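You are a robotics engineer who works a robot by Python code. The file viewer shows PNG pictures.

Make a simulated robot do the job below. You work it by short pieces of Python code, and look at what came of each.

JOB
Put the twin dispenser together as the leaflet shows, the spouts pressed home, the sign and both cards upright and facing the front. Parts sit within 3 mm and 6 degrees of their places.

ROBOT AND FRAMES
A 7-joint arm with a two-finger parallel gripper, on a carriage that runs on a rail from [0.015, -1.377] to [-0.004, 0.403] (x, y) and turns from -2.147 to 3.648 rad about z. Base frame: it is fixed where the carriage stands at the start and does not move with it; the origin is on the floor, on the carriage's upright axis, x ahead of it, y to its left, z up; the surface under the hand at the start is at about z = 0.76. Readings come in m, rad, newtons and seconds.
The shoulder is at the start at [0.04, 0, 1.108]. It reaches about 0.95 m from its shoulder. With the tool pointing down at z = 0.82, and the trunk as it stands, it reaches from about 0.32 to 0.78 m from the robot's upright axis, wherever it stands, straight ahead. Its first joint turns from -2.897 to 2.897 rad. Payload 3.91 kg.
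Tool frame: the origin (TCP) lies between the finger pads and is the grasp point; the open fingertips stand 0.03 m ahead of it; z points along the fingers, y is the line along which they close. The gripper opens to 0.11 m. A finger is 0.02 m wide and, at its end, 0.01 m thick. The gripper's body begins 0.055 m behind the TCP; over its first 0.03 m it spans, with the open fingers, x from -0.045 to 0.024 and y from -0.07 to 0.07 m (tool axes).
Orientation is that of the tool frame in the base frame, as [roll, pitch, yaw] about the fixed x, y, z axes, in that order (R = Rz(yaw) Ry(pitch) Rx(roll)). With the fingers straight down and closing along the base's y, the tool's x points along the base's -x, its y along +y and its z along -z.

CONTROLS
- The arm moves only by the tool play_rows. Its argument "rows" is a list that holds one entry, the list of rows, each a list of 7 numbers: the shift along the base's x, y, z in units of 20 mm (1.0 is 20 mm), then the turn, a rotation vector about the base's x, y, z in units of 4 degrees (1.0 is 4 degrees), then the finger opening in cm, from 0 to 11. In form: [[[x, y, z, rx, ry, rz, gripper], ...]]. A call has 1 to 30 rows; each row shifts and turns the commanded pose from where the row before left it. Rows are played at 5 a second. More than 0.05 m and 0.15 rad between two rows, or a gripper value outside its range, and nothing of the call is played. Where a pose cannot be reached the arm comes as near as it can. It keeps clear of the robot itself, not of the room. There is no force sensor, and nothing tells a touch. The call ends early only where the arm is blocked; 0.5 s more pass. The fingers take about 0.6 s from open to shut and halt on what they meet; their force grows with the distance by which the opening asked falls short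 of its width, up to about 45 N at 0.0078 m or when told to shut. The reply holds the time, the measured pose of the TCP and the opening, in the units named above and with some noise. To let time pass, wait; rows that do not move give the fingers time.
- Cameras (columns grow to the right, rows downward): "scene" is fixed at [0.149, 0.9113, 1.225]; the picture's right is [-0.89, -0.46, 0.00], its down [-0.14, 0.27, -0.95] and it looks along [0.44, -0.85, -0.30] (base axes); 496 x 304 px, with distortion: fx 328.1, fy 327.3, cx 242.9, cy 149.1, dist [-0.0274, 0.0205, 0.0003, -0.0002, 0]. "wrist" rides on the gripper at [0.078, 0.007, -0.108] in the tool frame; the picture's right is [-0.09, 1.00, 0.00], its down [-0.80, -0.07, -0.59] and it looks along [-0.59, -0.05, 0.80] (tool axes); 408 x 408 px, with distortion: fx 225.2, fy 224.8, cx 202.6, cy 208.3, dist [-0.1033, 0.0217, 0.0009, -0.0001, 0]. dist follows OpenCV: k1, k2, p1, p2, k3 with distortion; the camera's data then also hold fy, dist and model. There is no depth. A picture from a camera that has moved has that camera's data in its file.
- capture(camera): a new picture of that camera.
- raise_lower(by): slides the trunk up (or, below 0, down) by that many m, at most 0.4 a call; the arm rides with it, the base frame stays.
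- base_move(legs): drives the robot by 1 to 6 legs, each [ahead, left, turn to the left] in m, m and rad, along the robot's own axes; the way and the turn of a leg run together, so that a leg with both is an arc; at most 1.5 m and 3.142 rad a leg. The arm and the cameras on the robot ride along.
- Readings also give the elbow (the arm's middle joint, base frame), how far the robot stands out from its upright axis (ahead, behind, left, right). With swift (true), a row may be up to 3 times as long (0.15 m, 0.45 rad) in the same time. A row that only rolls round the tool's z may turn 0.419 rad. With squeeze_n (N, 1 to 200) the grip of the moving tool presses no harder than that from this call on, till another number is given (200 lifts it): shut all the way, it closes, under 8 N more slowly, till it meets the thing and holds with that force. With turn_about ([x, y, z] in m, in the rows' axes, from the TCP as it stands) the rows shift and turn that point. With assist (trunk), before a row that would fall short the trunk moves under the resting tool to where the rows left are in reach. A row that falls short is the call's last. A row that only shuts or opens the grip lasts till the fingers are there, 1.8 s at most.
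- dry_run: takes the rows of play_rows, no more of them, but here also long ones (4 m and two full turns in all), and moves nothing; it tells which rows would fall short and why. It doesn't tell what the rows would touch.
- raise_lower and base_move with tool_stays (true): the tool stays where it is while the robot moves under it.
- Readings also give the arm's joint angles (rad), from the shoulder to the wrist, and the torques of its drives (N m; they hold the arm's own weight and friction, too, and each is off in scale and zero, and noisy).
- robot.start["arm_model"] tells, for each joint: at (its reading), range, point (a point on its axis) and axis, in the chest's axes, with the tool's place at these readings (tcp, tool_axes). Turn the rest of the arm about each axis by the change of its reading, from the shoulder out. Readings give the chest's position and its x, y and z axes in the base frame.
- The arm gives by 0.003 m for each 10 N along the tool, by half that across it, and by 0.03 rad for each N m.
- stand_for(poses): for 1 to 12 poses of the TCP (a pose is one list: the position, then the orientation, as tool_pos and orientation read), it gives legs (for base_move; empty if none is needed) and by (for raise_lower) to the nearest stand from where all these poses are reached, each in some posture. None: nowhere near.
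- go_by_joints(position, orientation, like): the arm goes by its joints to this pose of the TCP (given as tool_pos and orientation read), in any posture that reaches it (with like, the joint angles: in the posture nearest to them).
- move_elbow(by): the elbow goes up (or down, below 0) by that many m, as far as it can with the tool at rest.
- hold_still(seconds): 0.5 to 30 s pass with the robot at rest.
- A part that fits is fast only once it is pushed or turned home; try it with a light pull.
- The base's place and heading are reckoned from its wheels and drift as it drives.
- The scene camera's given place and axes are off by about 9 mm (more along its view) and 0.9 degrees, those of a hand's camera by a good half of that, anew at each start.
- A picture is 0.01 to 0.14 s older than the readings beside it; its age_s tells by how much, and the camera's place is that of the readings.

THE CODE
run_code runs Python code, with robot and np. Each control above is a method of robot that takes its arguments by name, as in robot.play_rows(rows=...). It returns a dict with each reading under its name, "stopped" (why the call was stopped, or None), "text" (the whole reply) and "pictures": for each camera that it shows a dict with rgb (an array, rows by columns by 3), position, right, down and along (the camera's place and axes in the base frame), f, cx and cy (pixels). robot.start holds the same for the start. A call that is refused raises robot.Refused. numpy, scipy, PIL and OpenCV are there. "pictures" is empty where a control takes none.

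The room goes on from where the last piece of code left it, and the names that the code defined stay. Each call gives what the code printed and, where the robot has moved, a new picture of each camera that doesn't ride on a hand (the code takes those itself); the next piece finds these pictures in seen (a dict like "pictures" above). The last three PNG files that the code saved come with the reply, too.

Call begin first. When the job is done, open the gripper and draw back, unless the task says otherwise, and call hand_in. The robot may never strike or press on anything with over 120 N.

Request:
begin()

```text
The code runs in /workdir/runs/start0.
clock: 0.0
tool_pos: [0.409, -0.4062, 1.2116]
orientation: [3.141, 0.0, -3.141]
grip_width: 0.1101
joint angles: [1.377, 0.525, 0.843, 1.328, -0.386, 1.454, -0.559]
joint torques: [1.68, -18.17, 2.79, -9.0, 0.18, 0.0, -0.07]
elbow: [0.1086, -0.2038, 1.4251]
trunk travel left (down, up): [-0.553, 0.037]
robot x, y, heading: [0.0013, 0.0013, -0.006]
stands out: [0.461, 0.209, 0.614, 1.588]
chest position: [0.0003, 0.0002, 1.1074]
chest axes: [[1.0, 0.0, 0.0], [0.0, 1.0, 0.0], [0.0, 0.0, 1.0]]
at 0 s; pictures: scene
```

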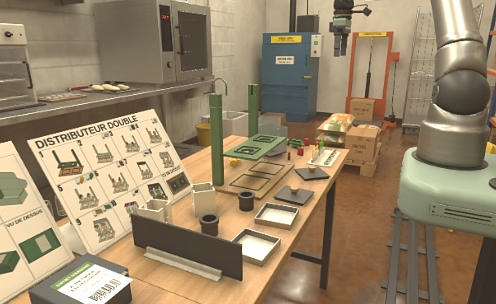

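```python
from PIL import Image
import cv2, json
print({k:v for k,v in robot.start.items() if k not in('pictures',)})
def save(p,name,s=2):
    im=Image.fromarray(p['rgb']); im=im.resize((int(im.width*s),int(im.height*s)),Image.LANCZOS); im.save(name)
r=robot.capture(camera='wrist')
print(r['text']); p=r['pictures']['wrist']; print({k:v for k,v in p.items() if k!='rgb'})
save(p,'w.png',2.5)
r=robot.capture(camera='scene')
p=r['pictures']['scene']; print({k:v for k,v in p.items() if k!='rgb'})
save(p,'s.png',3)
```

```text
{'stopped': None, 'text': 'clock: 0.0\ntool_pos: [0.409, -0.4062, 1.2116]\norientation: [3.141, 0.0, -3.141]\ngrip_width: 0.1101\njoint angles: [1.377, 0.525, 0.843, 1.328, -0.386, 1.454, -0.559]\njoint torques: [1.68, -18.17, 2.79, -9.0, 0.18, 0.0, -0.07]\nelbow: [0.1086, -0.2038, 1.4251]\ntrunk travel left (down, up): [-0.553, 0.037]\nrobot x, y, heading: [0.0013, 0.0013, -0.006]\nstands out: [0.461, 0.209, 0.614, 1.588]\nchest position: [0.0003, 0.0002, 1.1074]\nchest axes: [[1.0, 0.0, 0.0], [0.0, 1.0, 0.0], [0.0, 0.0, 1.0]]', 'clock': 0.0, 'tool_pos': [0.409, -0.4062, 1.2116], 'orientation': [3.141, 0.0, -3.141], 'grip_width': 0.1101, 'joint angles': [1.377, 0.525, 0.843, 1.328, -0.386, 1.454, -0.559], 'joint torques': [1.68, -18.17, 2.79, -9.0, 0.18, 0.0, -0.07], 'elbow': [0.1086, -0.2038, 1.4251], 'trunk travel left (down, up)': [-0.553, 0.037], 'robot x, y, heading': [0.0013, 0.0013, -0.006], 'stands out': [0.461, 0.209, 0.614, 1.588], 'chest position': [0.0003, 0.0002, 1.1074], 'chest axes': [[1.0, 0.0, 0.0], [0.0, 1.0, 0.0], [0.0, 0.0, 1.0]], 'arm_model': {'at': [1.37672, 0.52517, 0.84247, 1.32872, -0.38589, 1.45403, -0.55885], 'range': [[-2.86234, 2.86234], [-1.46608, 2.05949], [-2.56563, 2.56563], [0.03491, 2.56563], [-2.86234, 2.86234], [-2.00713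, 2.00713], [-3.00197, 3.00197]], 'point': [[0.04, 0.0, -0.16], [0.04, 0.0, 0.0], [0.051, -0.0561, 0.0986], [0.1086, -0.2029, 0.3162], [0.2015, -0.2778, 0.3375], [0.4076, -0.4068, 0.309], [0.4077, -0.4067, 0.239]], 'axis': [[0.0, 0.0, -1.0], [0.9812, 0.1929, 0.0], [0.0967, -0.492, 0.8652], [0.5286, 0.762, 0.3742], [0.842, -0.5268, -0.1166], [0.5305, 0.8477, 0.0005], [0.0002, 0.0004, -1.0]], 'slides': [False, False, False, False, False, False, False], 'tcp': [0.4077, -0.4067, 0.104], 'tool_axes': [[-1.0, 0.0003, -0.0002], [0.0003, 1.0, 0.0004], [0.0002, 0.0004, -1.0]]}}
taken
{'position': array([ 0.3319, -0.4008,  1.3193]), 'right': array([0.0885, 0.9961, 0.0011]), 'down': array([ 0.8004, -0.0718,  0.5952]), 'along': array([ 0.5929, -0.0517, -0.8036]), 'f': 225.2, 'cx': 202.6, 'cy': 208.3, 'fy': 224.8, 'dist': array([-1.033e-01,  2.170e-02,  9.000e-04, -1.000e-04,  0.000e+00]), 'model': 'radial', 'age_s': 0.039}
{'position': array([0.149 , 0.9113, 1.225 ]), 'right': array([-0.8884, -0.459 ,  0.    ]), 'down': array([-0.1391,  0.2693, -0.953 ]), 'along': array([ 0.4374, -0.8466, -0.3031]), 'f': 328.1, 'cx': 242.9, 'cy': 149.1, 'fy': 327.3, 'dist': array([-0.0274,  0.0205,  0.0003, -0.0002,  0.    ]), 'model': 'radial', 'age_s': 0.065}
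at 0 s; pictures: w.png, s.png
```

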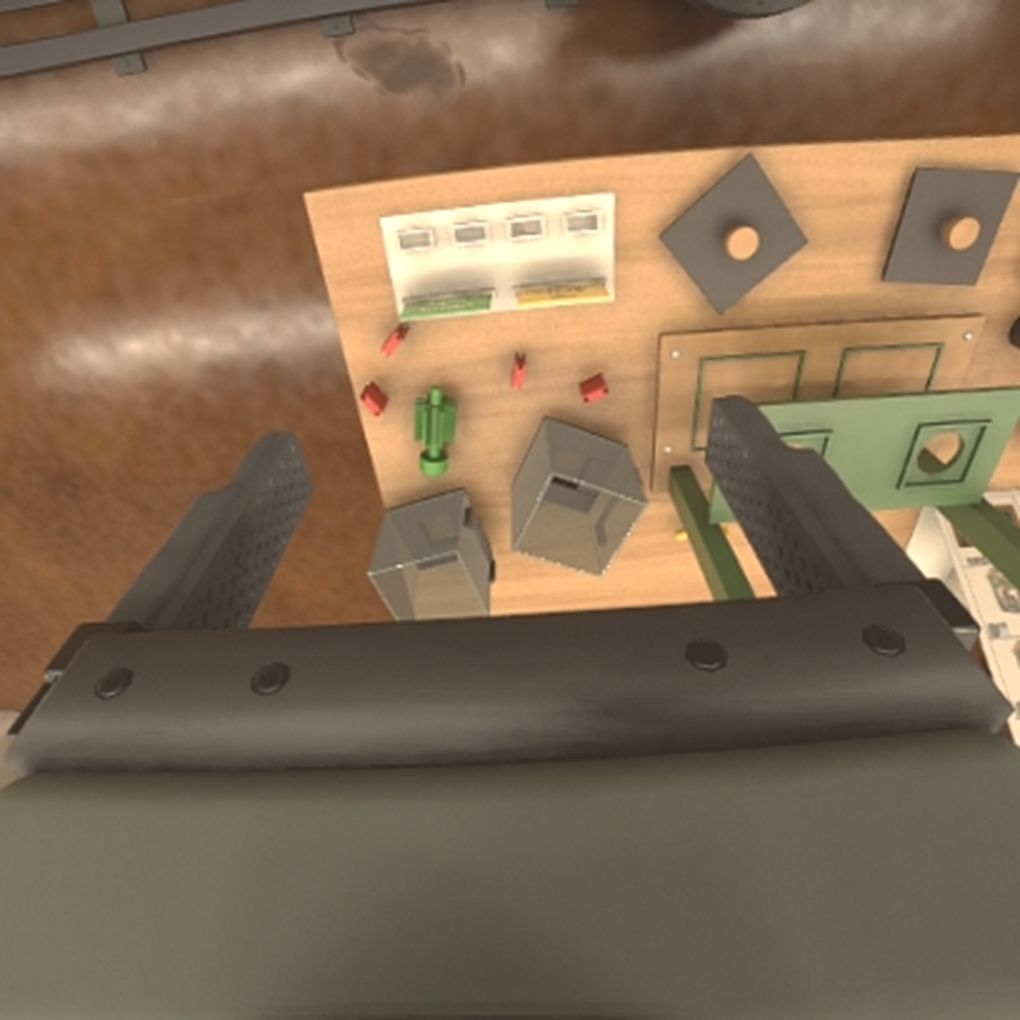

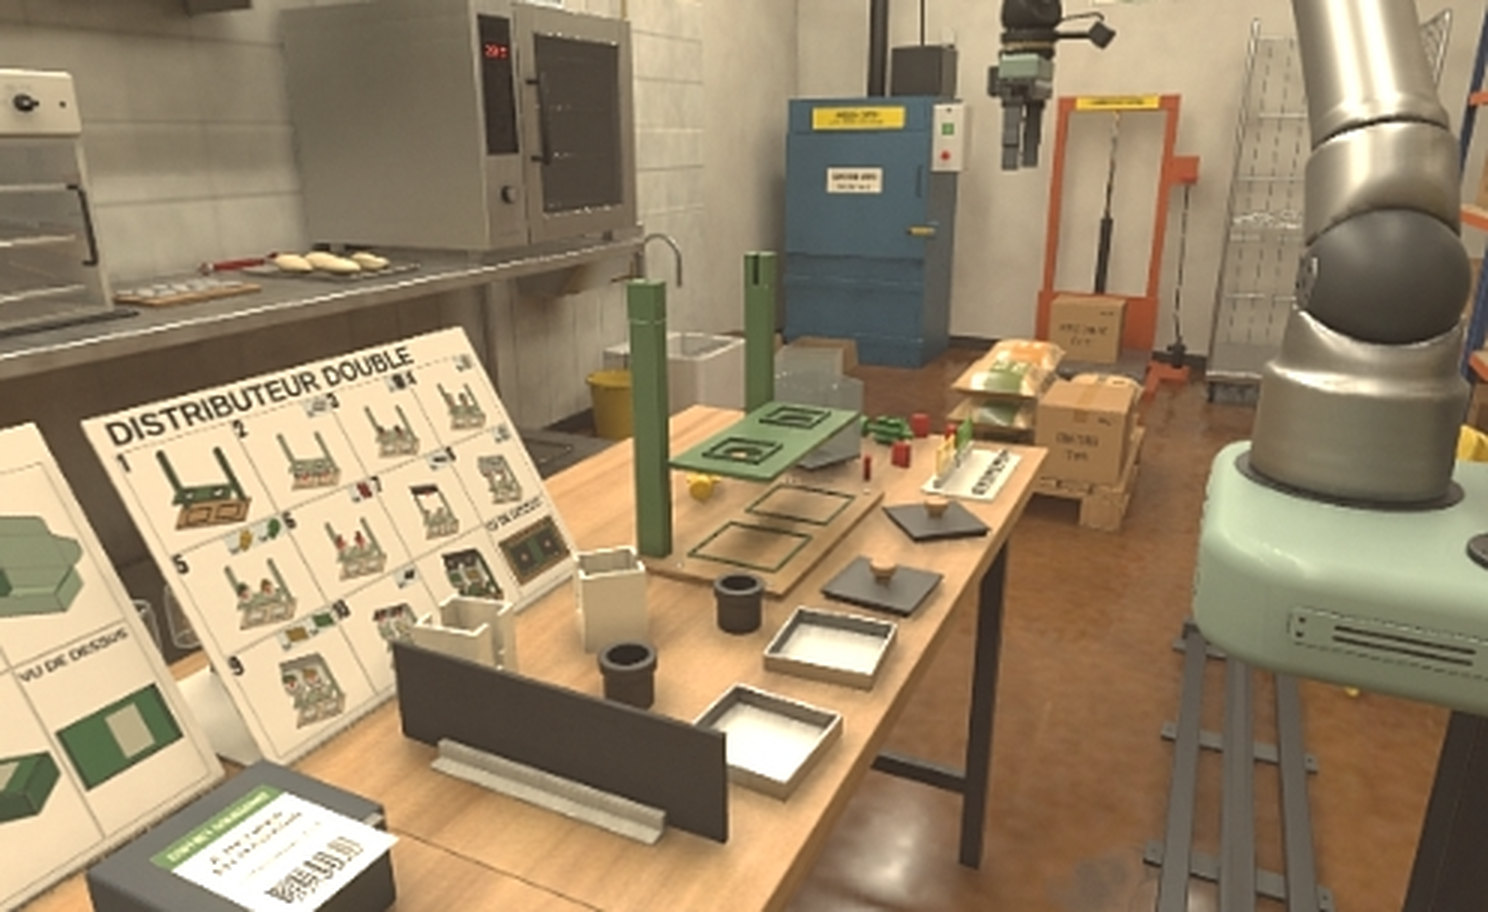

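```python
from scipy.spatial.transform import Rotation as Rot
import time
def K_of(p): return np.array([[p['f'],0,p['cx']],[0,p['fy'],p['cy']],[0,0,1.]])
def Rc(p): return np.array([p['right'],p['down'],p['along']]).T
def ray(p,u,v):
    n=cv2.undistortPointsIter(np.array([[[u,v]]],float),K_of(p),np.array(p['dist']),None,None,(cv2.TERM_CRITERIA_COUNT|cv2.TERM_CRITERIA_EPS,50,1e-9))[0,0]
    d=Rc(p)@np.array([n[0],n[1],1.]); return d/np.linalg.norm(d)
def onz(p,u,v,z,s=1):
    u=(u+.5)/s-.5; v=(v+.5)/s-.5
    d=ray(p,u,v); o=np.array(p['position']); return o+d*(z-o[2])/d[2]
def proj(p,X):
    X=np.atleast_2d(np.array(X,float)); Xc=(X-np.array(p['position']))@Rc(p)
    return cv2.projectPoints(Xc,np.zeros(3),np.zeros(3),K_of(p),np.array(p['dist']))[0][:,0]
def tri(obs):
    A=np.zeros((3,3));b=np.zeros(3)
    for p,u,v in obs:
        d=ray(p,u,v);M=np.eye(3)-np.outer(d,d);A+=M;b+=M@np.array(p['position'])
    X=np.linalg.solve(A,b)
    return X,[np.round(proj(p,X)[0]-[u,v],1) for p,u,v in obs]
np.set_printoptions(precision=4,suppress=True,linewidth=160)
S0=robot.capture(camera='scene')['pictures']['scene']; W0=robot.capture(camera='wrist')['pictures']['wrist']
for n,(u,v) in dict(leafL=(275,772),leafR=(575,572),tablecorner=(1047,449),post1=(655,558),signL=(405,738),signR=(725,842),tray1=(768,755),tray2=(830,660),lid1=(880,590),lid2=(935,525),sp1=(630,700),sp2=(738,625),wh1=(612,645),leaf2R=(222,785)).items():
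    print(n,onz(S0,u,v,0.76,3))
for n,(u,v) in dict(tablecorner=(305,193),lid2=(735,235),lid1=(950,228),post2=(682,480),basec=(660,335),basec2=(980,316)).items():
    print(n,onz(W0,u,v,0.76,2.5))
f=lambda u,s:(u+.5)/s-.5
print(tri([(S0,f(1047,3),f(449,3)),(W0,f(305,2.5),f(193,2.5))]))
```

```text
leafL [0.753  0.5028 0.76  ]
leafR [0.7638 0.0978 0.76  ]
tablecorner [ 0.3788 -0.6116  0.76  ]
post1 [0.7045 0.0239 0.76  ]
signL [0.6974 0.423  0.76  ]
signR [0.4102 0.4128 0.76  ]
tray1 [0.4267 0.3081 0.76  ]
tray2 [0.4384 0.148  0.76  ]
lid1 [ 0.446  -0.0148  0.76  ]
lid2 [ 0.4457 -0.2233  0.76  ]
sp1 [0.5665 0.2909 0.76  ]
sp2 [0.5456 0.1257 0.76  ]
wh1 [0.6343 0.2173 0.76  ]
leaf2R [0.7749 0.5323 0.76  ]
tablecorner [ 0.364  -0.5842  0.76  ]
lid2 [ 0.4332 -0.1971  0.76  ]
lid1 [0.4348 0.0136 0.76  ]
post2 [ 0.7019 -0.2252  0.76  ]
basec [ 0.5247 -0.2626  0.76  ]
basec2 [0.5223 0.0769 0.76  ]
(array([ 0.3687, -0.5803,  0.7698]), [array([1.2, 0.1]), array([1. , 2.5])])
at 0 s; pictures: none, as the robot has not moved
```

```python
R0=np.diag([-1.,1,-1])
def Rz(a): return Rot.from_euler('z',a,degrees=True).as_matrix()
def Ry(a): return Rot.from_euler('y',a,degrees=True).as_matrix()
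def Rx(a): return Rot.from_euler('x',a,degrees=True).as_matrix()
def ori(yaw=0,pitch=0,roll=0): return Rz(yaw)@Ry(-pitch)@Rx(roll)@R0
ST={'r':robot.start,'g':11.0}
def mpose(r=None):
    r=r or ST['r']; return np.array(r['tool_pos']),Rot.from_euler('xyz',r['orientation']).as_matrix()
ST['p'],ST['R']=mpose()
def sync(): ST['p'],ST['R']=mpose()
def mkrows(p0,Ra,p1,Rb,g,step=0.03,astep=7):
    d=np.array(p1)-p0; rv=Rot.from_matrix(Rb@Ra.T).as_rotvec(degrees=True)
    n=int(max(1,np.ceil(np.linalg.norm(d)/step-1e-9),np.ceil(np.linalg.norm(rv)/astep-1e-9)))
    return [list(map(float,list(d/n/0.02)+list(rv/n/4)+[g]))]*n
def play(rows,**kw):
    for i in range(0,len(rows),30):
        r=robot.play_rows(rows=[rows[i:i+30]],**kw); ST['r']=r
        if r['stopped']:
            print('STOPPED',r['stopped']); print(r['text']); sync(); raise RuntimeError('stopped')
    return r
def go(p=None,R=None,g=None,step=0.03,astep=7,v=False,**kw):
    p=ST['p'] if p is None else np.array(p,float); R=ST['R'] if R is None else R
    if g is not None: ST['g']=g
    rows=mkrows(ST['p'],ST['R'],p,R,ST['g'],step,astep)
    r=play(rows,**kw); ST['p']=p.copy(); ST['R']=R.copy()
    if v: rep()
    return r
def rep(tag=''):
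    r=ST['r']; p,R=mpose()
    print(tag,'t',r['clock'],'pos',p,'err mm',np.round((p-ST['p'])*1000,1),'rot err',np.round(Rot.from_matrix(R@ST['R'].T).as_rotvec(degrees=True),2),'grip',r['grip_width'],'q',r['joint angles'],'chest',r['chest position'])
def dry(p,R,p0=None,Ra=None):
    rows=mkrows(ST['p'],ST['R'],p,R,ST['g'],0.05,8)
    if len(rows)>30: rows=mkrows(ST['p'],ST['R'],p,R,ST['g'],0.1,15)
    return robot.dry_run(rows=[rows])['text']
PICS={}
def cap(name=None,s=2.5,rot=False,cam='wrist'):
    p=robot.capture(camera=cam)['pictures'][cam]
    p['tp'],p['tR']=mpose()
    if name:
        PICS[name]=p
        im=Image.fromarray(p['rgb'])
        if cam=='wrist': im=im.crop((0,0,408,270))
        im=im.resize((int(im.width*s),int(im.height*s)),Image.LANCZOS)
        if rot: im=im.rotate(180)
        im.save(name+'.png')
    return p
for z in (1.0,1.1,1.2): print(onz(S0,645,285,z,3))
print(dry([0.5,0.3,1.25],ori(0,30)))
```

```text
[ 0.9856 -0.4158  1.    ]
[0.6138 0.174  1.1   ]
[0.242  0.7638 1.2   ]
every row is in reach
at 0 s; pictures: scene
```

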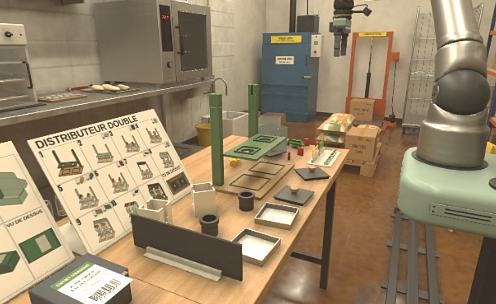

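```python
go([0.45,-0.1,1.22],ori(0,0),v=True); cap('o1',rot=True)
go([0.45,0.25,1.22],ori(0,0),v=True); cap('o2',rot=True)
go([0.62,0.3,1.08],ori(0,42),v=True); cap('l0',3,rot=True)
```

```text
t 2.7 pos [ 0.449  -0.097   1.2209] err mm [-1.   3.   0.9] rot err [-0.09  0.   -0.09] grip 0.1101 q [1.161, 0.12, 1.007, 1.773, -0.106, 1.306, -0.127] chest [0.0003, -0.0, 1.1078]
 t 5.6 pos [0.4465 0.2513 1.2193] err mm [-3.5  1.3 -0.7] rot err [-0.09 -0.    0.03] grip 0.1101 q [0.3, 0.394, 1.133, 1.583, -0.363, 1.396, 0.867] chest [0.0002, 0.0001, 1.1077]
 t 7.6 pos [0.6172 0.2992 1.0811] err mm [-2.8 -0.8  1.1] rot err [ 0.15  0.06 -0.18] grip 0.1101 q [-0.124, 0.607, 0.649, 1.691, -1.351, 0.731, 1.566] chest [-0.0, -0.0, 1.1075]
at 8 s; pictures: scene, o1.png, o2.png, l0.png
```

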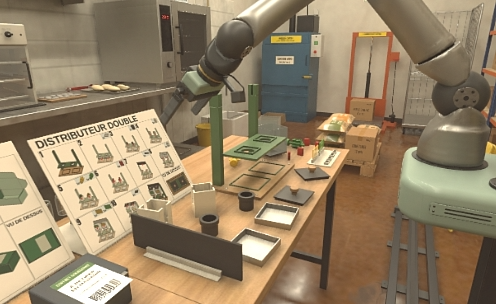

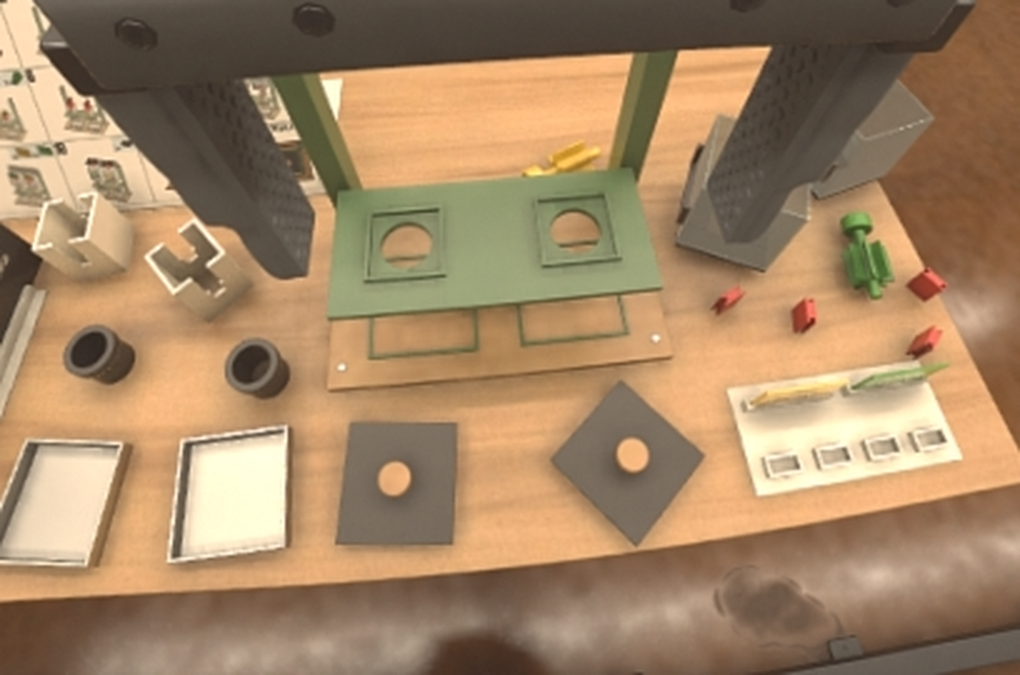

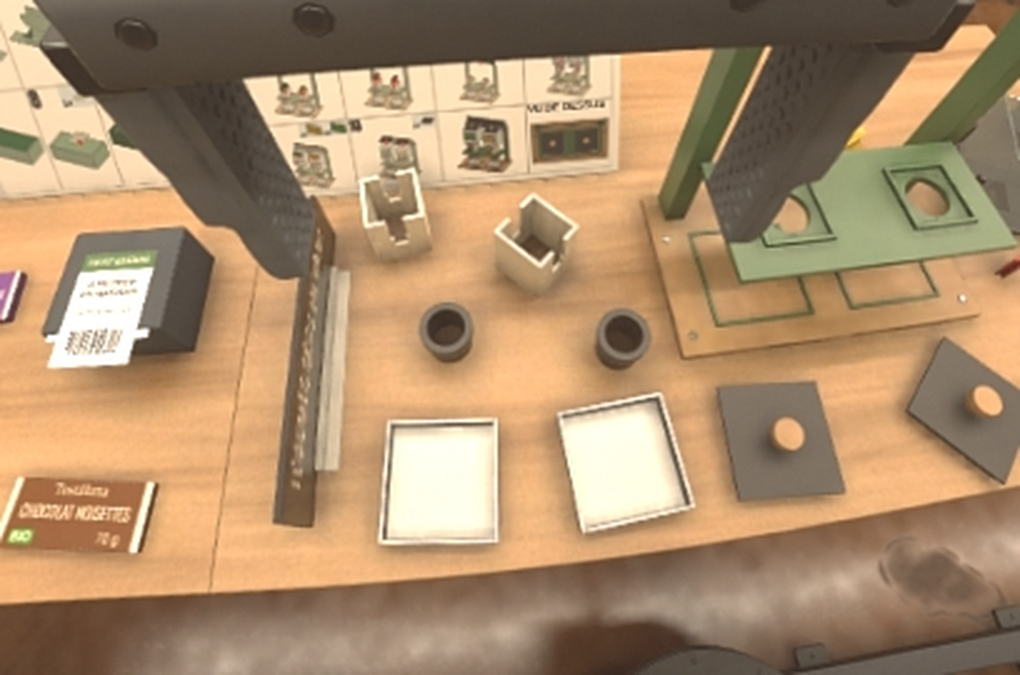

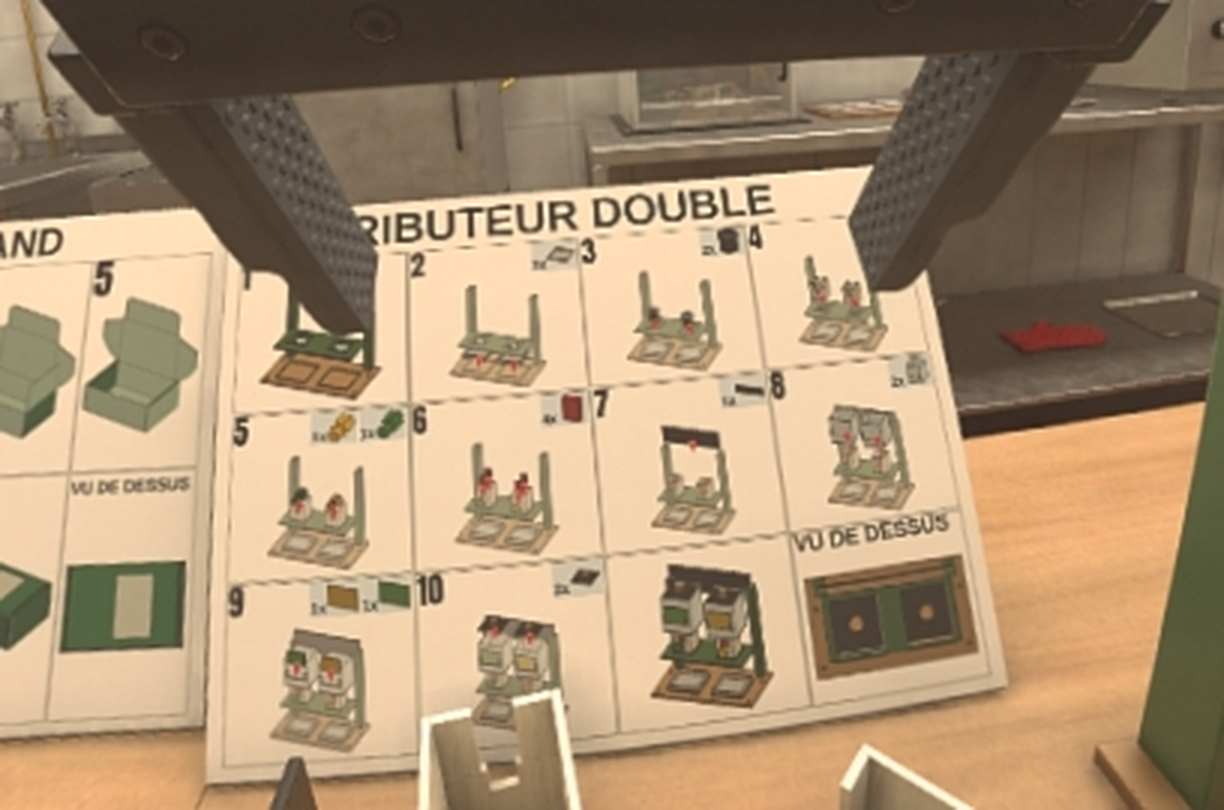

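```python
def unrot(u,v,s): return (408-(u+.5)/s-.5, 270-(v+.5)/s-.5)
L=PICS['l0']
print(tri([(S0,f(460,3),f(326,3)),(L,*unrot(876,167,3))]))
print(tri([(S0,f(275,3),f(772,3)),(L,*unrot(207,783,3))]))
print(tri([(PICS['o2'],*unrot(618,170,2.5)),(L,*unrot(1007,686,3))]))
print(onz(L,*unrot(207,783,3),0.765),onz(L,*unrot(1007,686,3),0.765))
```

```text
(array([0.8802, 0.1217, 1.0283]), [array([0.2, 1.2]), array([-0. ,  2.1])])
(array([0.7351, 0.5132, 0.771 ]), [array([0.8, 0.7]), array([0.1, 1.8])])
(array([0.7632, 0.0827, 0.7376]), [array([-0.1, -0.5]), array([0.5, 0.9])])
[0.7368 0.5153 0.765 ] [0.7412 0.0992 0.765 ]
at 8 s; pictures: none, as the robot has not moved
```

```python
def stack(name,n=4,s=3,rot=True):
    ps=[cap() for _ in range(n)]
    p=ps[-1]; p['rgb']=np.mean([q['rgb'].astype(float) for q in ps],0).round().astype(np.uint8); PICS[name]=p
    im=Image.fromarray(p['rgb']).crop((0,0,408,270)); im=im.resize((int(408*s),int(270*s)),Image.LANCZOS)
    if rot: im=im.rotate(180)
    im.save(name+'.png'); return p
go([0.72,0.40,1.08],ori(0,42))
go([0.795,0.40,1.015],v=True); robot.hold_still(seconds=0.5); stack('l1')
go([0.795,0.2,1.015],v=True); robot.hold_still(seconds=0.5);stack('l2')
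```

```text
t 10.2 pos [0.7923 0.3994 1.016 ] err mm [-2.7 -0.6  1. ] rot err [0.28 0.17 0.05] grip 0.1101 q [-0.431, 1.295, 0.646, 0.494, -1.199, 0.939, 0.951] chest [0.0002, -0.0, 1.1076]
 t 12.6 pos [0.7929 0.2011 1.0151] err mm [-2.1  1.1  0.1] rot err [ 0.2   0.06 -0.03] grip 0.1101 q [0.024, 0.981, 0.637, 1.215, -1.318, 0.635, 1.141] chest [0.0004, 0.0002, 1.1083]
at 13 s; pictures: scene, l1.png, l2.png
```

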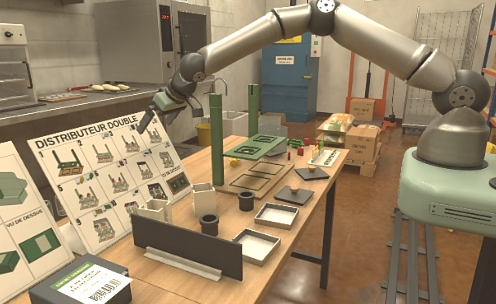

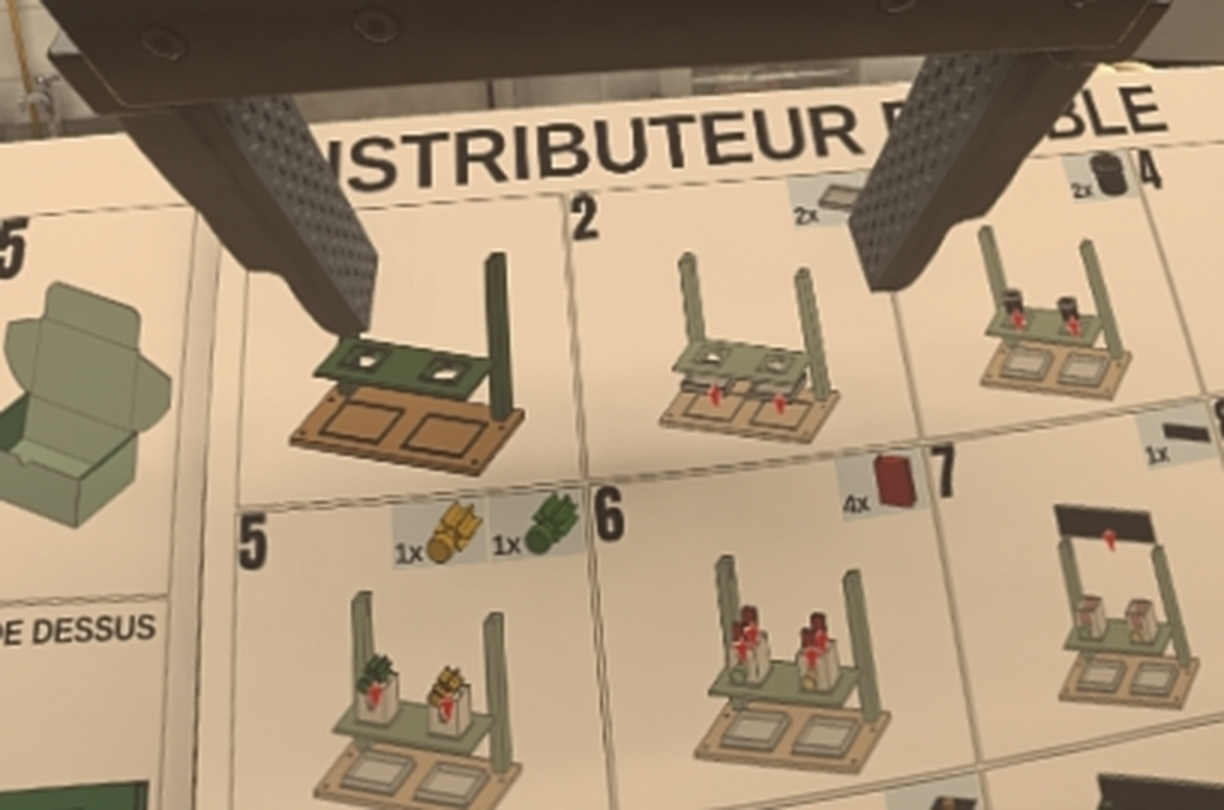

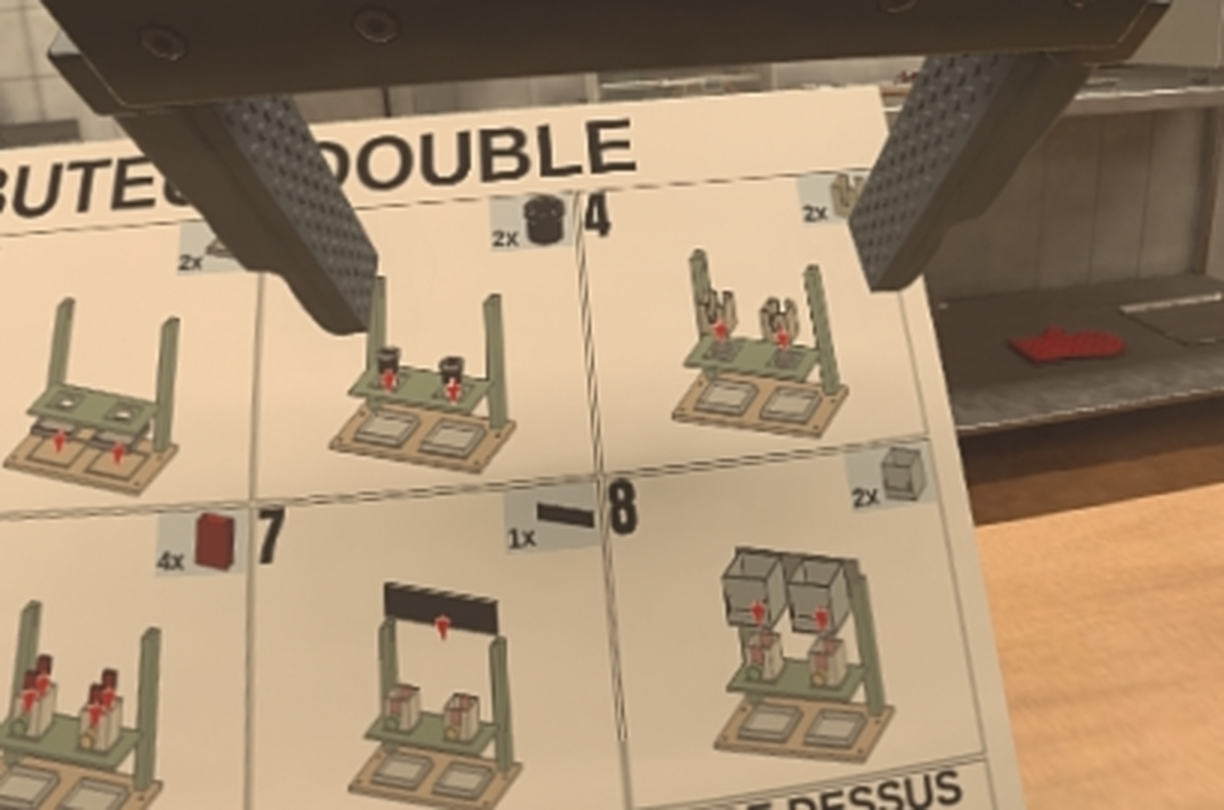

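```python
go([0.745,0.19,0.93],ori(0,30),v=True); robot.hold_still(seconds=0.5);stack('l3')
go([0.755,0.3,0.955],ori(0,30));
go([0.745,0.40,0.945],ori(0,30),v=True); robot.hold_still(seconds=0.5);stack('l4')
```

```text
t 14.3 pos [0.7425 0.1889 0.9304] err mm [-2.5 -1.1  0.4] rot err [ 0.18  0.09 -0.16] grip 0.1101 q [0.077, 1.037, 0.668, 1.328, -1.234, 0.674, 1.096] chest [-0.0004, 0.0001, 1.107]
 t 17.2 pos [0.7426 0.3999 0.9447] err mm [-2.4 -0.1 -0.3] rot err [ 0.08  0.15 -0.33] grip 0.1101 q [-0.374, 1.283, 0.688, 0.698, -1.131, 0.981, 1.005] chest [-0.0002, -0.0002, 1.1074]
at 18 s; pictures: scene, l3.png, l4.png
```

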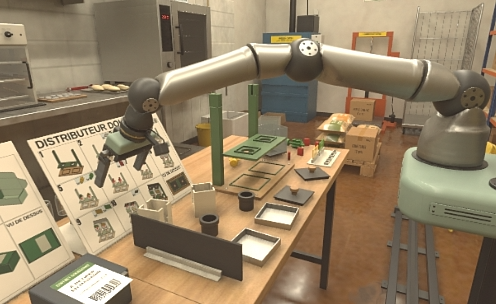

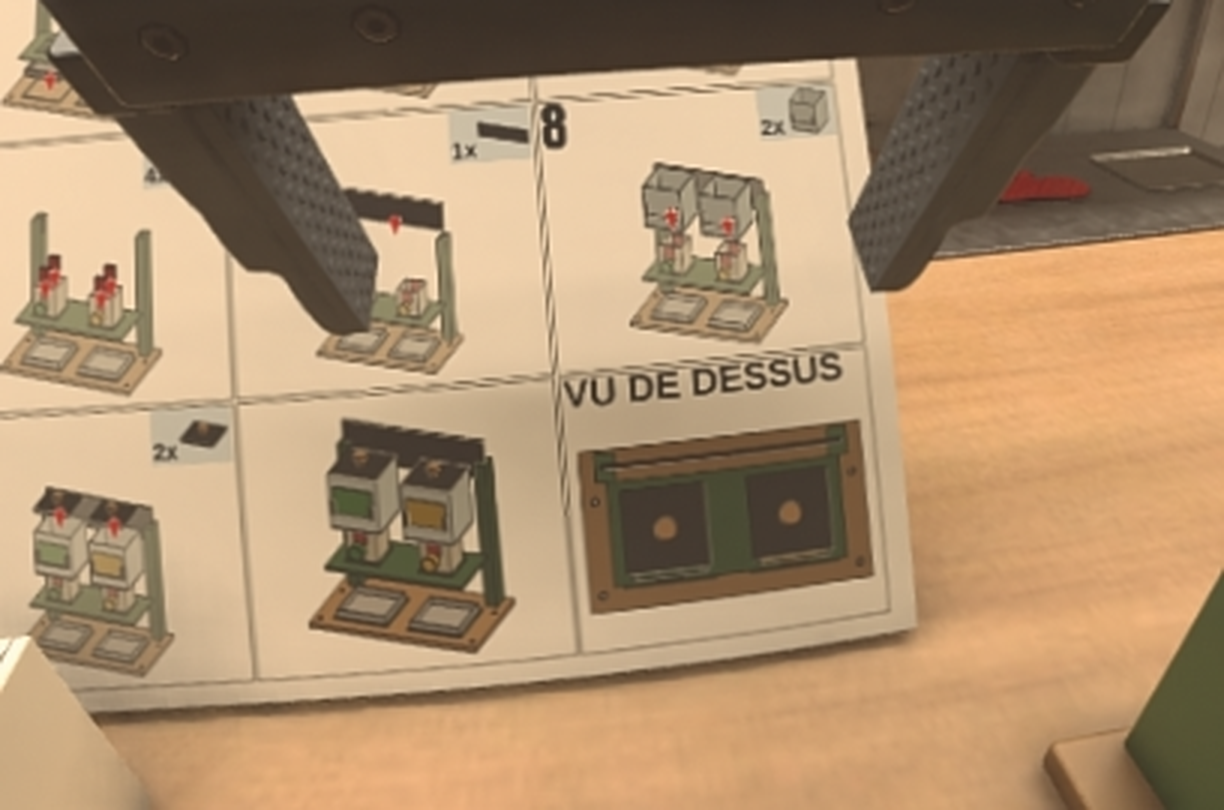

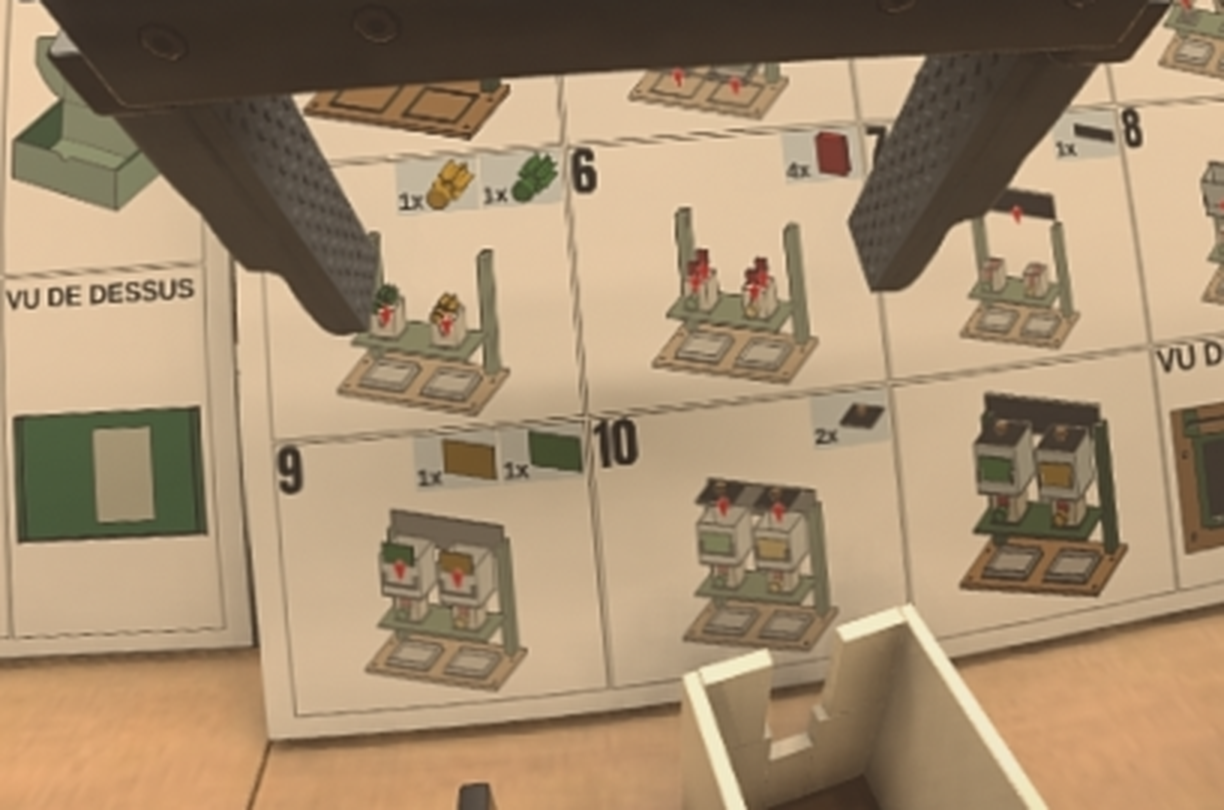

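```python
def crop(name,box,s0=3,s=9,rot=True,out=None):
    im=Image.fromarray(PICS[name]['rgb']).crop((0,0,408,270))
    if rot: im=im.rotate(180)
    b=[int(round(x/s0)) for x in box]; im=im.crop(b); im=im.resize((int(im.width*s),int(im.height*s)),Image.BICUBIC)
    if out: im.save(out)
    return im
def hcat(ims,out):
    W=sum(i.width for i in ims);H=max(i.height for i in ims);o=Image.new('RGB',(W,H));x=0
    for i in ims:o.paste(i,(x,0));x+=i.width
    o.save(out)
hcat([crop('l1',(300,580,540,810),s=7),crop('l1',(680,540,900,790),s=7),crop('l3',(300,405,530,665),s=7)],'z1.png')
hcat([crop('l2',(660,240,870,450),s=7),crop('l2',(700,530,910,770),s=7),crop('l2',(335,560,540,810),s=7)],'z2.png')
go([0.68,0.36,1.0],ori(0,10))
go([0.60,0.28,0.93],ori(0,0),v=True); stack('h1')
```

```text
t 20.5 pos [0.6004 0.2772 0.9309] err mm [ 0.4 -2.8  0.9] rot err [ 0.09 -0.17 -0.09] grip 0.1101 q [0.03, 1.063, 0.887, 1.351, -0.852, 1.119, 0.967] chest [-0.0001, -0.0003, 1.1049]
at 20 s; pictures: scene, z1.png, z2.png, h1.png
```

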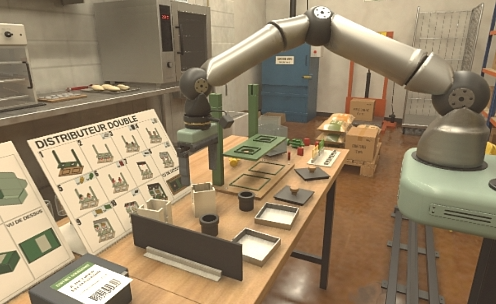

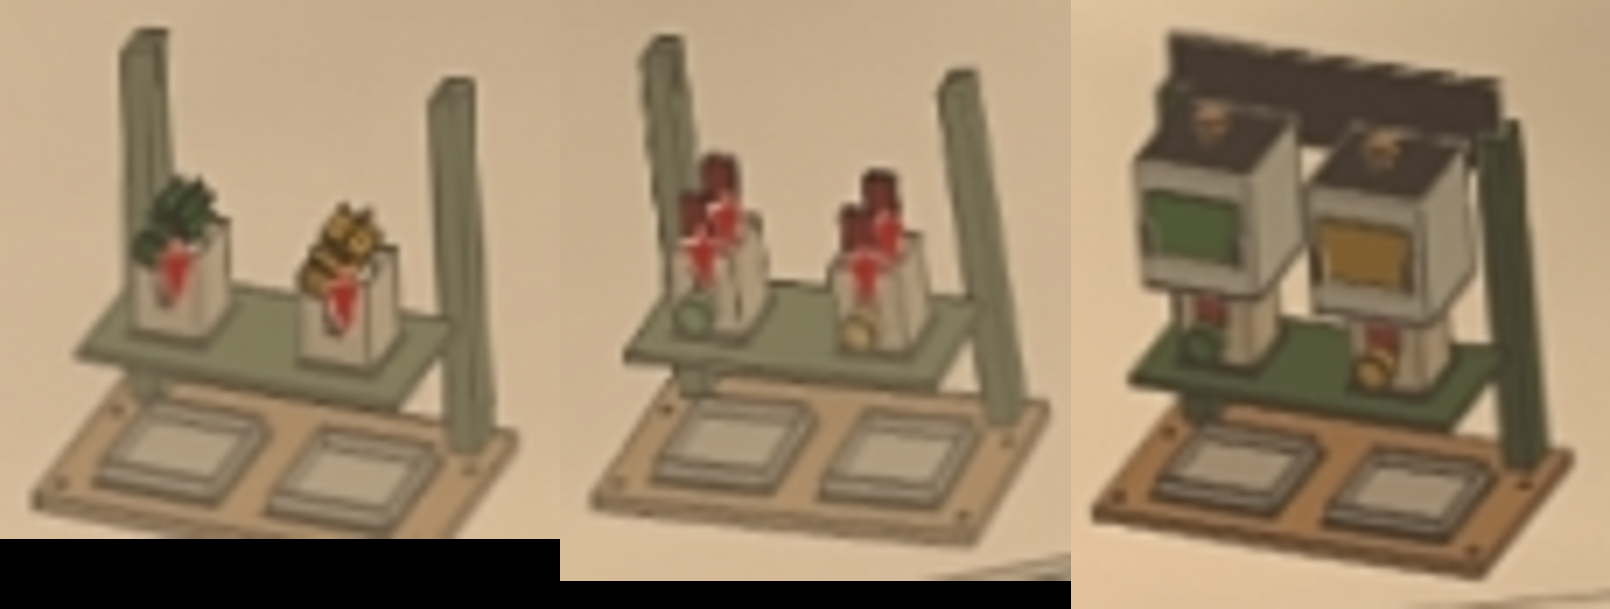

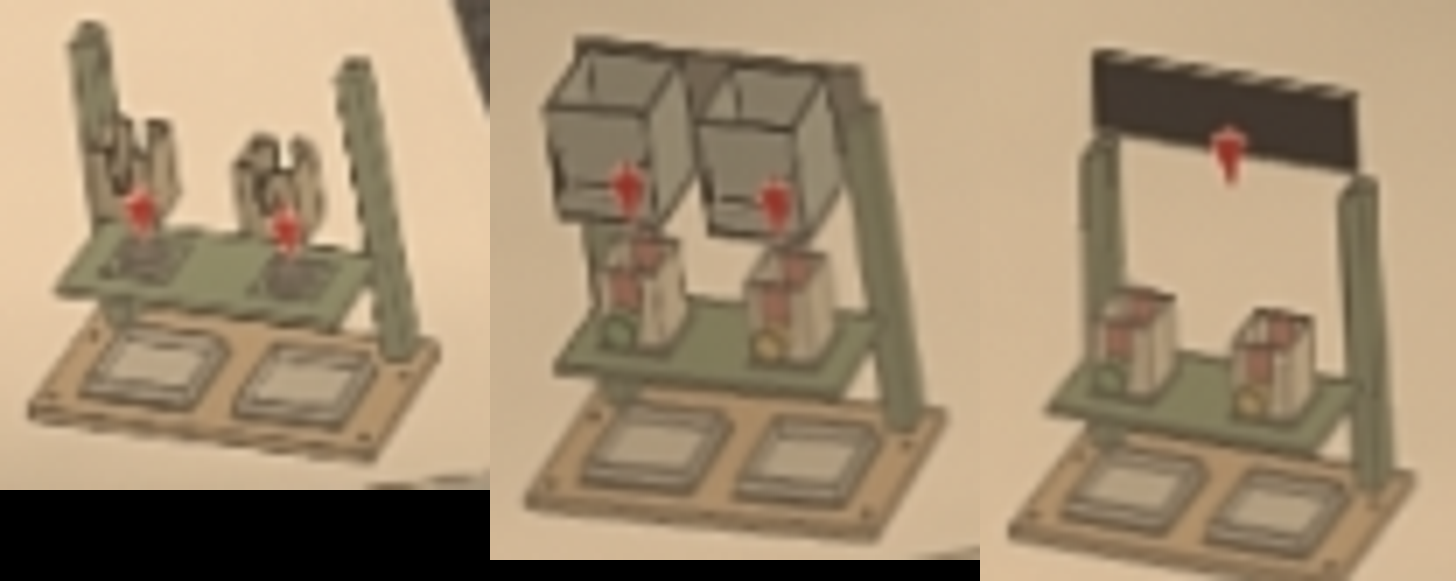

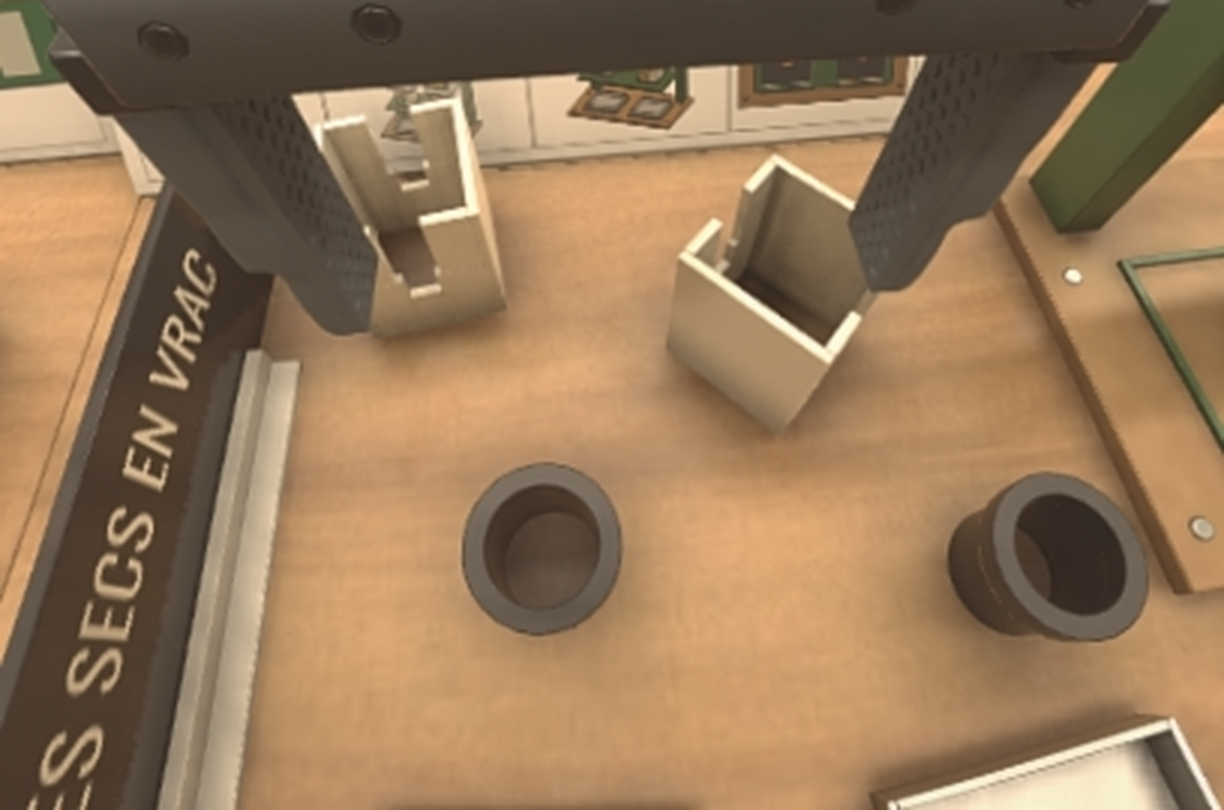

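```python
out=[]
for i in range(8):
    r=robot.hold_still(seconds=0.5); ST['r']=r
    p=cap(); tp,tR=mpose()
    print(tp,r['orientation'],p['position'],tR.T@(p['position']-tp),tR.T@p['along'],tR.T@p['right'],r['robot x, y, heading'])
print(ST['p'])
```

```text
[0.6004 0.2776 0.9309] [3.14, 0.002, 3.14] [0.5219 0.2852 1.0387] [ 0.0783  0.0076 -0.1079] [-0.5914 -0.0533  0.8047] [-0.0894  0.9959  0.0003] [0.0013, 0.0013, -0.006]
[0.6004 0.2776 0.9309] [3.14, 0.002, 3.14] [0.5219 0.2852 1.0387] [ 0.0783  0.0076 -0.1079] [-0.5914 -0.0534  0.8046] [-0.0895  0.9959  0.0004] [0.0013, 0.0013, -0.006]
[0.6005 0.2776 0.931 ] [3.14, 0.002, 3.14] [0.5219 0.2851 1.0387] [ 0.0784  0.0075 -0.1078] [-0.5915 -0.0535  0.8046] [-0.0896  0.9959  0.0004] [0.0013, 0.0013, -0.006]
[0.6005 0.2776 0.931 ] [3.14, 0.002, 3.14] [0.5219 0.2851 1.0387] [ 0.0784  0.0075 -0.1078] [-0.5915 -0.0535  0.8046] [-0.0895  0.9959  0.0004] [0.0013, 0.0013, -0.006]
[0.6005 0.2776 0.931 ] [3.14, 0.002, 3.14] [0.5219 0.2851 1.0387] [ 0.0784  0.0075 -0.1078] [-0.5915 -0.0535  0.8046] [-0.0895  0.9959  0.0004] [0.0013, 0.0013, -0.006]
[0.6005 0.2776 0.931 ] [3.14, 0.002, 3.14] [0.5219 0.2851 1.0387] [ 0.0784  0.0075 -0.1078] [-0.5915 -0.0535  0.8046] [-0.0895  0.9959  0.0004] [0.0013, 0.0013, -0.006]
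[0.6005 0.2776 0.931 ] [3.14, 0.002, 3.14] [0.5219 0.2851 1.0387] [ 0.0784  0.0075 -0.1078] [-0.5915 -0.0535  0.8046] [-0.0895  0.9959  0.0004] [0.0013, 0.0013, -0.006]
[0.6005 0.2776 0.931 ] [3.14, 0.002, 3.14] [0.5219 0.2851 1.0387] [ 0.0784  0.0075 -0.1078] [-0.5915 -0.0535  0.8046] [-0.0895  0.9959  0.0004] [0.0013, 0.0013, -0.006]
[0.6  0.28 0.93]
at 25 s; pictures: scene
```

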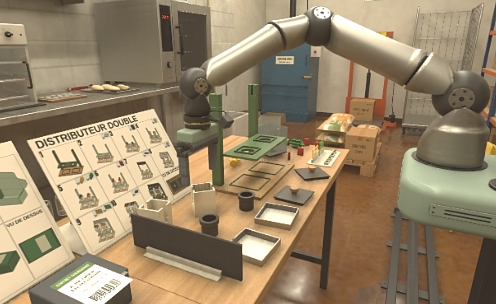

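```python
AM=robot.start['arm_model']
def fk(q,chest):
    R=np.array(AM['tool_axes']).T.copy(); p=np.array(AM['tcp'])
    for i in reversed(range(7)):
        a=np.array(AM['axis'][i]); a=a/np.linalg.norm(a); Q=Rot.from_rotvec(a*(q[i]-AM['at'][i])).as_matrix(); c=np.array(AM['point'][i])
        p=c+Q@(p-c); R=Q@R
    return p+np.array(chest),R
for n,p in PICS.items():
    tp,tR=p['tp'],p['tR']
    print(n,tR.T@(p['position']-tp),tR.T@p['along'],tR.T@p['right'])
print(fk(ST['r']['joint angles'],ST['r']['chest position'])[0],ST['r']['tool_pos'])
print(robot.capture(camera='wrist').keys())
for i in range(6):
    go(ST['p']+[0,0,0.01]); p=cap(); tp,tR=mpose(); print(tp-ST['p'],fk(ST['r']['joint angles'],ST['r']['chest position'])[0]-ST['p'],p['position']-tR@np.array([0.078,0.007,-0.108])-ST['p'],ST['r']['robot x, y, heading'])
```

```text
o1 [ 0.0779  0.0045 -0.1076] [-0.5914 -0.0513  0.8048] [-0.0864  0.9962  0.    ]
o2 [ 0.0766  0.0043 -0.1087] [-0.5923 -0.0536  0.804 ] [-0.0906  0.9958 -0.0003]
l0 [ 0.0779  0.0059 -0.1074] [-0.5904 -0.0509  0.8056] [-0.0883  0.9961 -0.0019]
l1 [ 0.0789  0.0057 -0.1063] [-0.5937 -0.0561  0.8028] [-0.089   0.996   0.0037]
l2 [ 0.0764  0.0059 -0.1091] [-0.592  -0.0535  0.8042] [-0.0876  0.9961  0.0018]
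l3 [ 0.0769  0.0053 -0.1072] [-0.5933 -0.0533  0.8032] [-0.0879  0.9962  0.0013]
l4 [ 0.0782  0.0049 -0.1091] [-0.5932 -0.0482  0.8036] [-0.0869  0.9962 -0.0045]
h1 [ 0.0784  0.0076 -0.1079] [-0.5919 -0.0532  0.8043] [-0.0898  0.9959 -0.0002]
[0.5994 0.2793 0.9303] [0.6005, 0.2776, 0.931]
dict_keys(['stopped', 'text', 'taken', 'pictures'])
[-0.0003 -0.0009  0.0001] [-0.0008 -0.0014 -0.0009] [ 0.0001 -0.0016  0.0003] [0.0013, 0.0013, -0.006]
[-0.0005 -0.0002  0.0009] [-0.0004 -0.0014 -0.0005] [-0.0003 -0.0021  0.0002] [0.0013, 0.0013, -0.006]
[-0.0002 -0.001  -0.0013] [-0.0002 -0.0012 -0.0006] [-0.0001 -0.002   0.0006] [0.0013, 0.0013, -0.006]
[-0.0022 -0.001   0.0003] [-0.001  -0.0003 -0.0013] [-0.001  -0.0027  0.0009] [0.0013, 0.0013, -0.006]
[-0.0011 -0.001   0.0002] [-0.0002 -0.001  -0.0007] [-0.0003 -0.0031  0.0009] [0.0013, 0.0013, -0.006]
[-0.0011 -0.0012  0.0007] [-0.0002 -0.0017 -0.0008] [-0.0001 -0.003   0.001 ] [0.0013, 0.0013, -0.006]
at 28 s; pictures: scene
```

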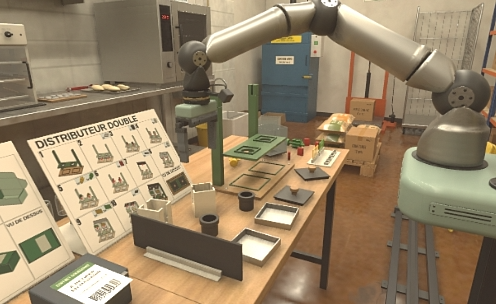

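```python
go([0.48,0.2,1.2],ori(0,0))
go([0.45,0.0,1.2],ori(0,0))
r=robot.base_move(legs=[[0,-0.1,0]]); print(r['text']); ST['r']=r
ST['p']=ST['p']+[0,-0.1,0]; rep()
go([0.5,-0.42,1.12],ori(0,0),v=True); stack('r1')
go([0.52,-0.44,0.97],ori(0,0),v=True); stack('r2')
```

```text
clock: 33.8
tool_pos: [0.4502, -0.0997, 1.2009]
orientation: [3.14, 0.002, 3.138]
grip_width: 0.1101
joint angles: [1.304, 0.391, 1.604, 1.848, -0.403, 1.325, 0.407]
joint torques: [1.19, -7.0, 2.83, -9.07, 0.15, 0.07, -0.12]
elbow: [0.1161, -0.2287, 1.4591]
trunk travel left (down, up): [-0.552, 0.038]
robot x, y, heading: [0.0016, -0.0946, -0.003]
stands out: [0.5, 0.209, 0.712, 1.491]
chest position: [0.0004, -0.0982, 1.1068]
chest axes: [[1.0, -0.0024, 0.0], [0.0024, 1.0, 0.0002], [0.0, -0.0002, 1.0]]
 t 33.8 pos [ 0.4502 -0.0997  1.2009] err mm [0.2 0.3 0.9] rot err [ 0.09 -0.11 -0.21] grip 0.1101 q [1.304, 0.391, 1.604, 1.848, -0.403, 1.325, 0.407] chest [0.0004, -0.0982, 1.1068]
 t 36.7 pos [ 0.5005 -0.4214  1.1209] err mm [ 0.5 -1.4  0.9] rot err [ 0.09 -0.11 -0.21] grip 0.1101 q [1.326, 0.808, 1.222, 1.459, -0.759, 1.4, -0.08] chest [0.0011, -0.0981, 1.1072]
 t 38.4 pos [ 0.5207 -0.4406  0.9702] err mm [ 0.7 -0.6  0.2] rot err [ 0.09 -0.11 -0.21] grip 0.1101 q [1.241, 1.019, 1.058, 1.501, -0.929, 1.18, -0.019] chest [-0.0001, -0.1, 1.1082]
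at 38 s; pictures: scene, r1.png, r2.png
```

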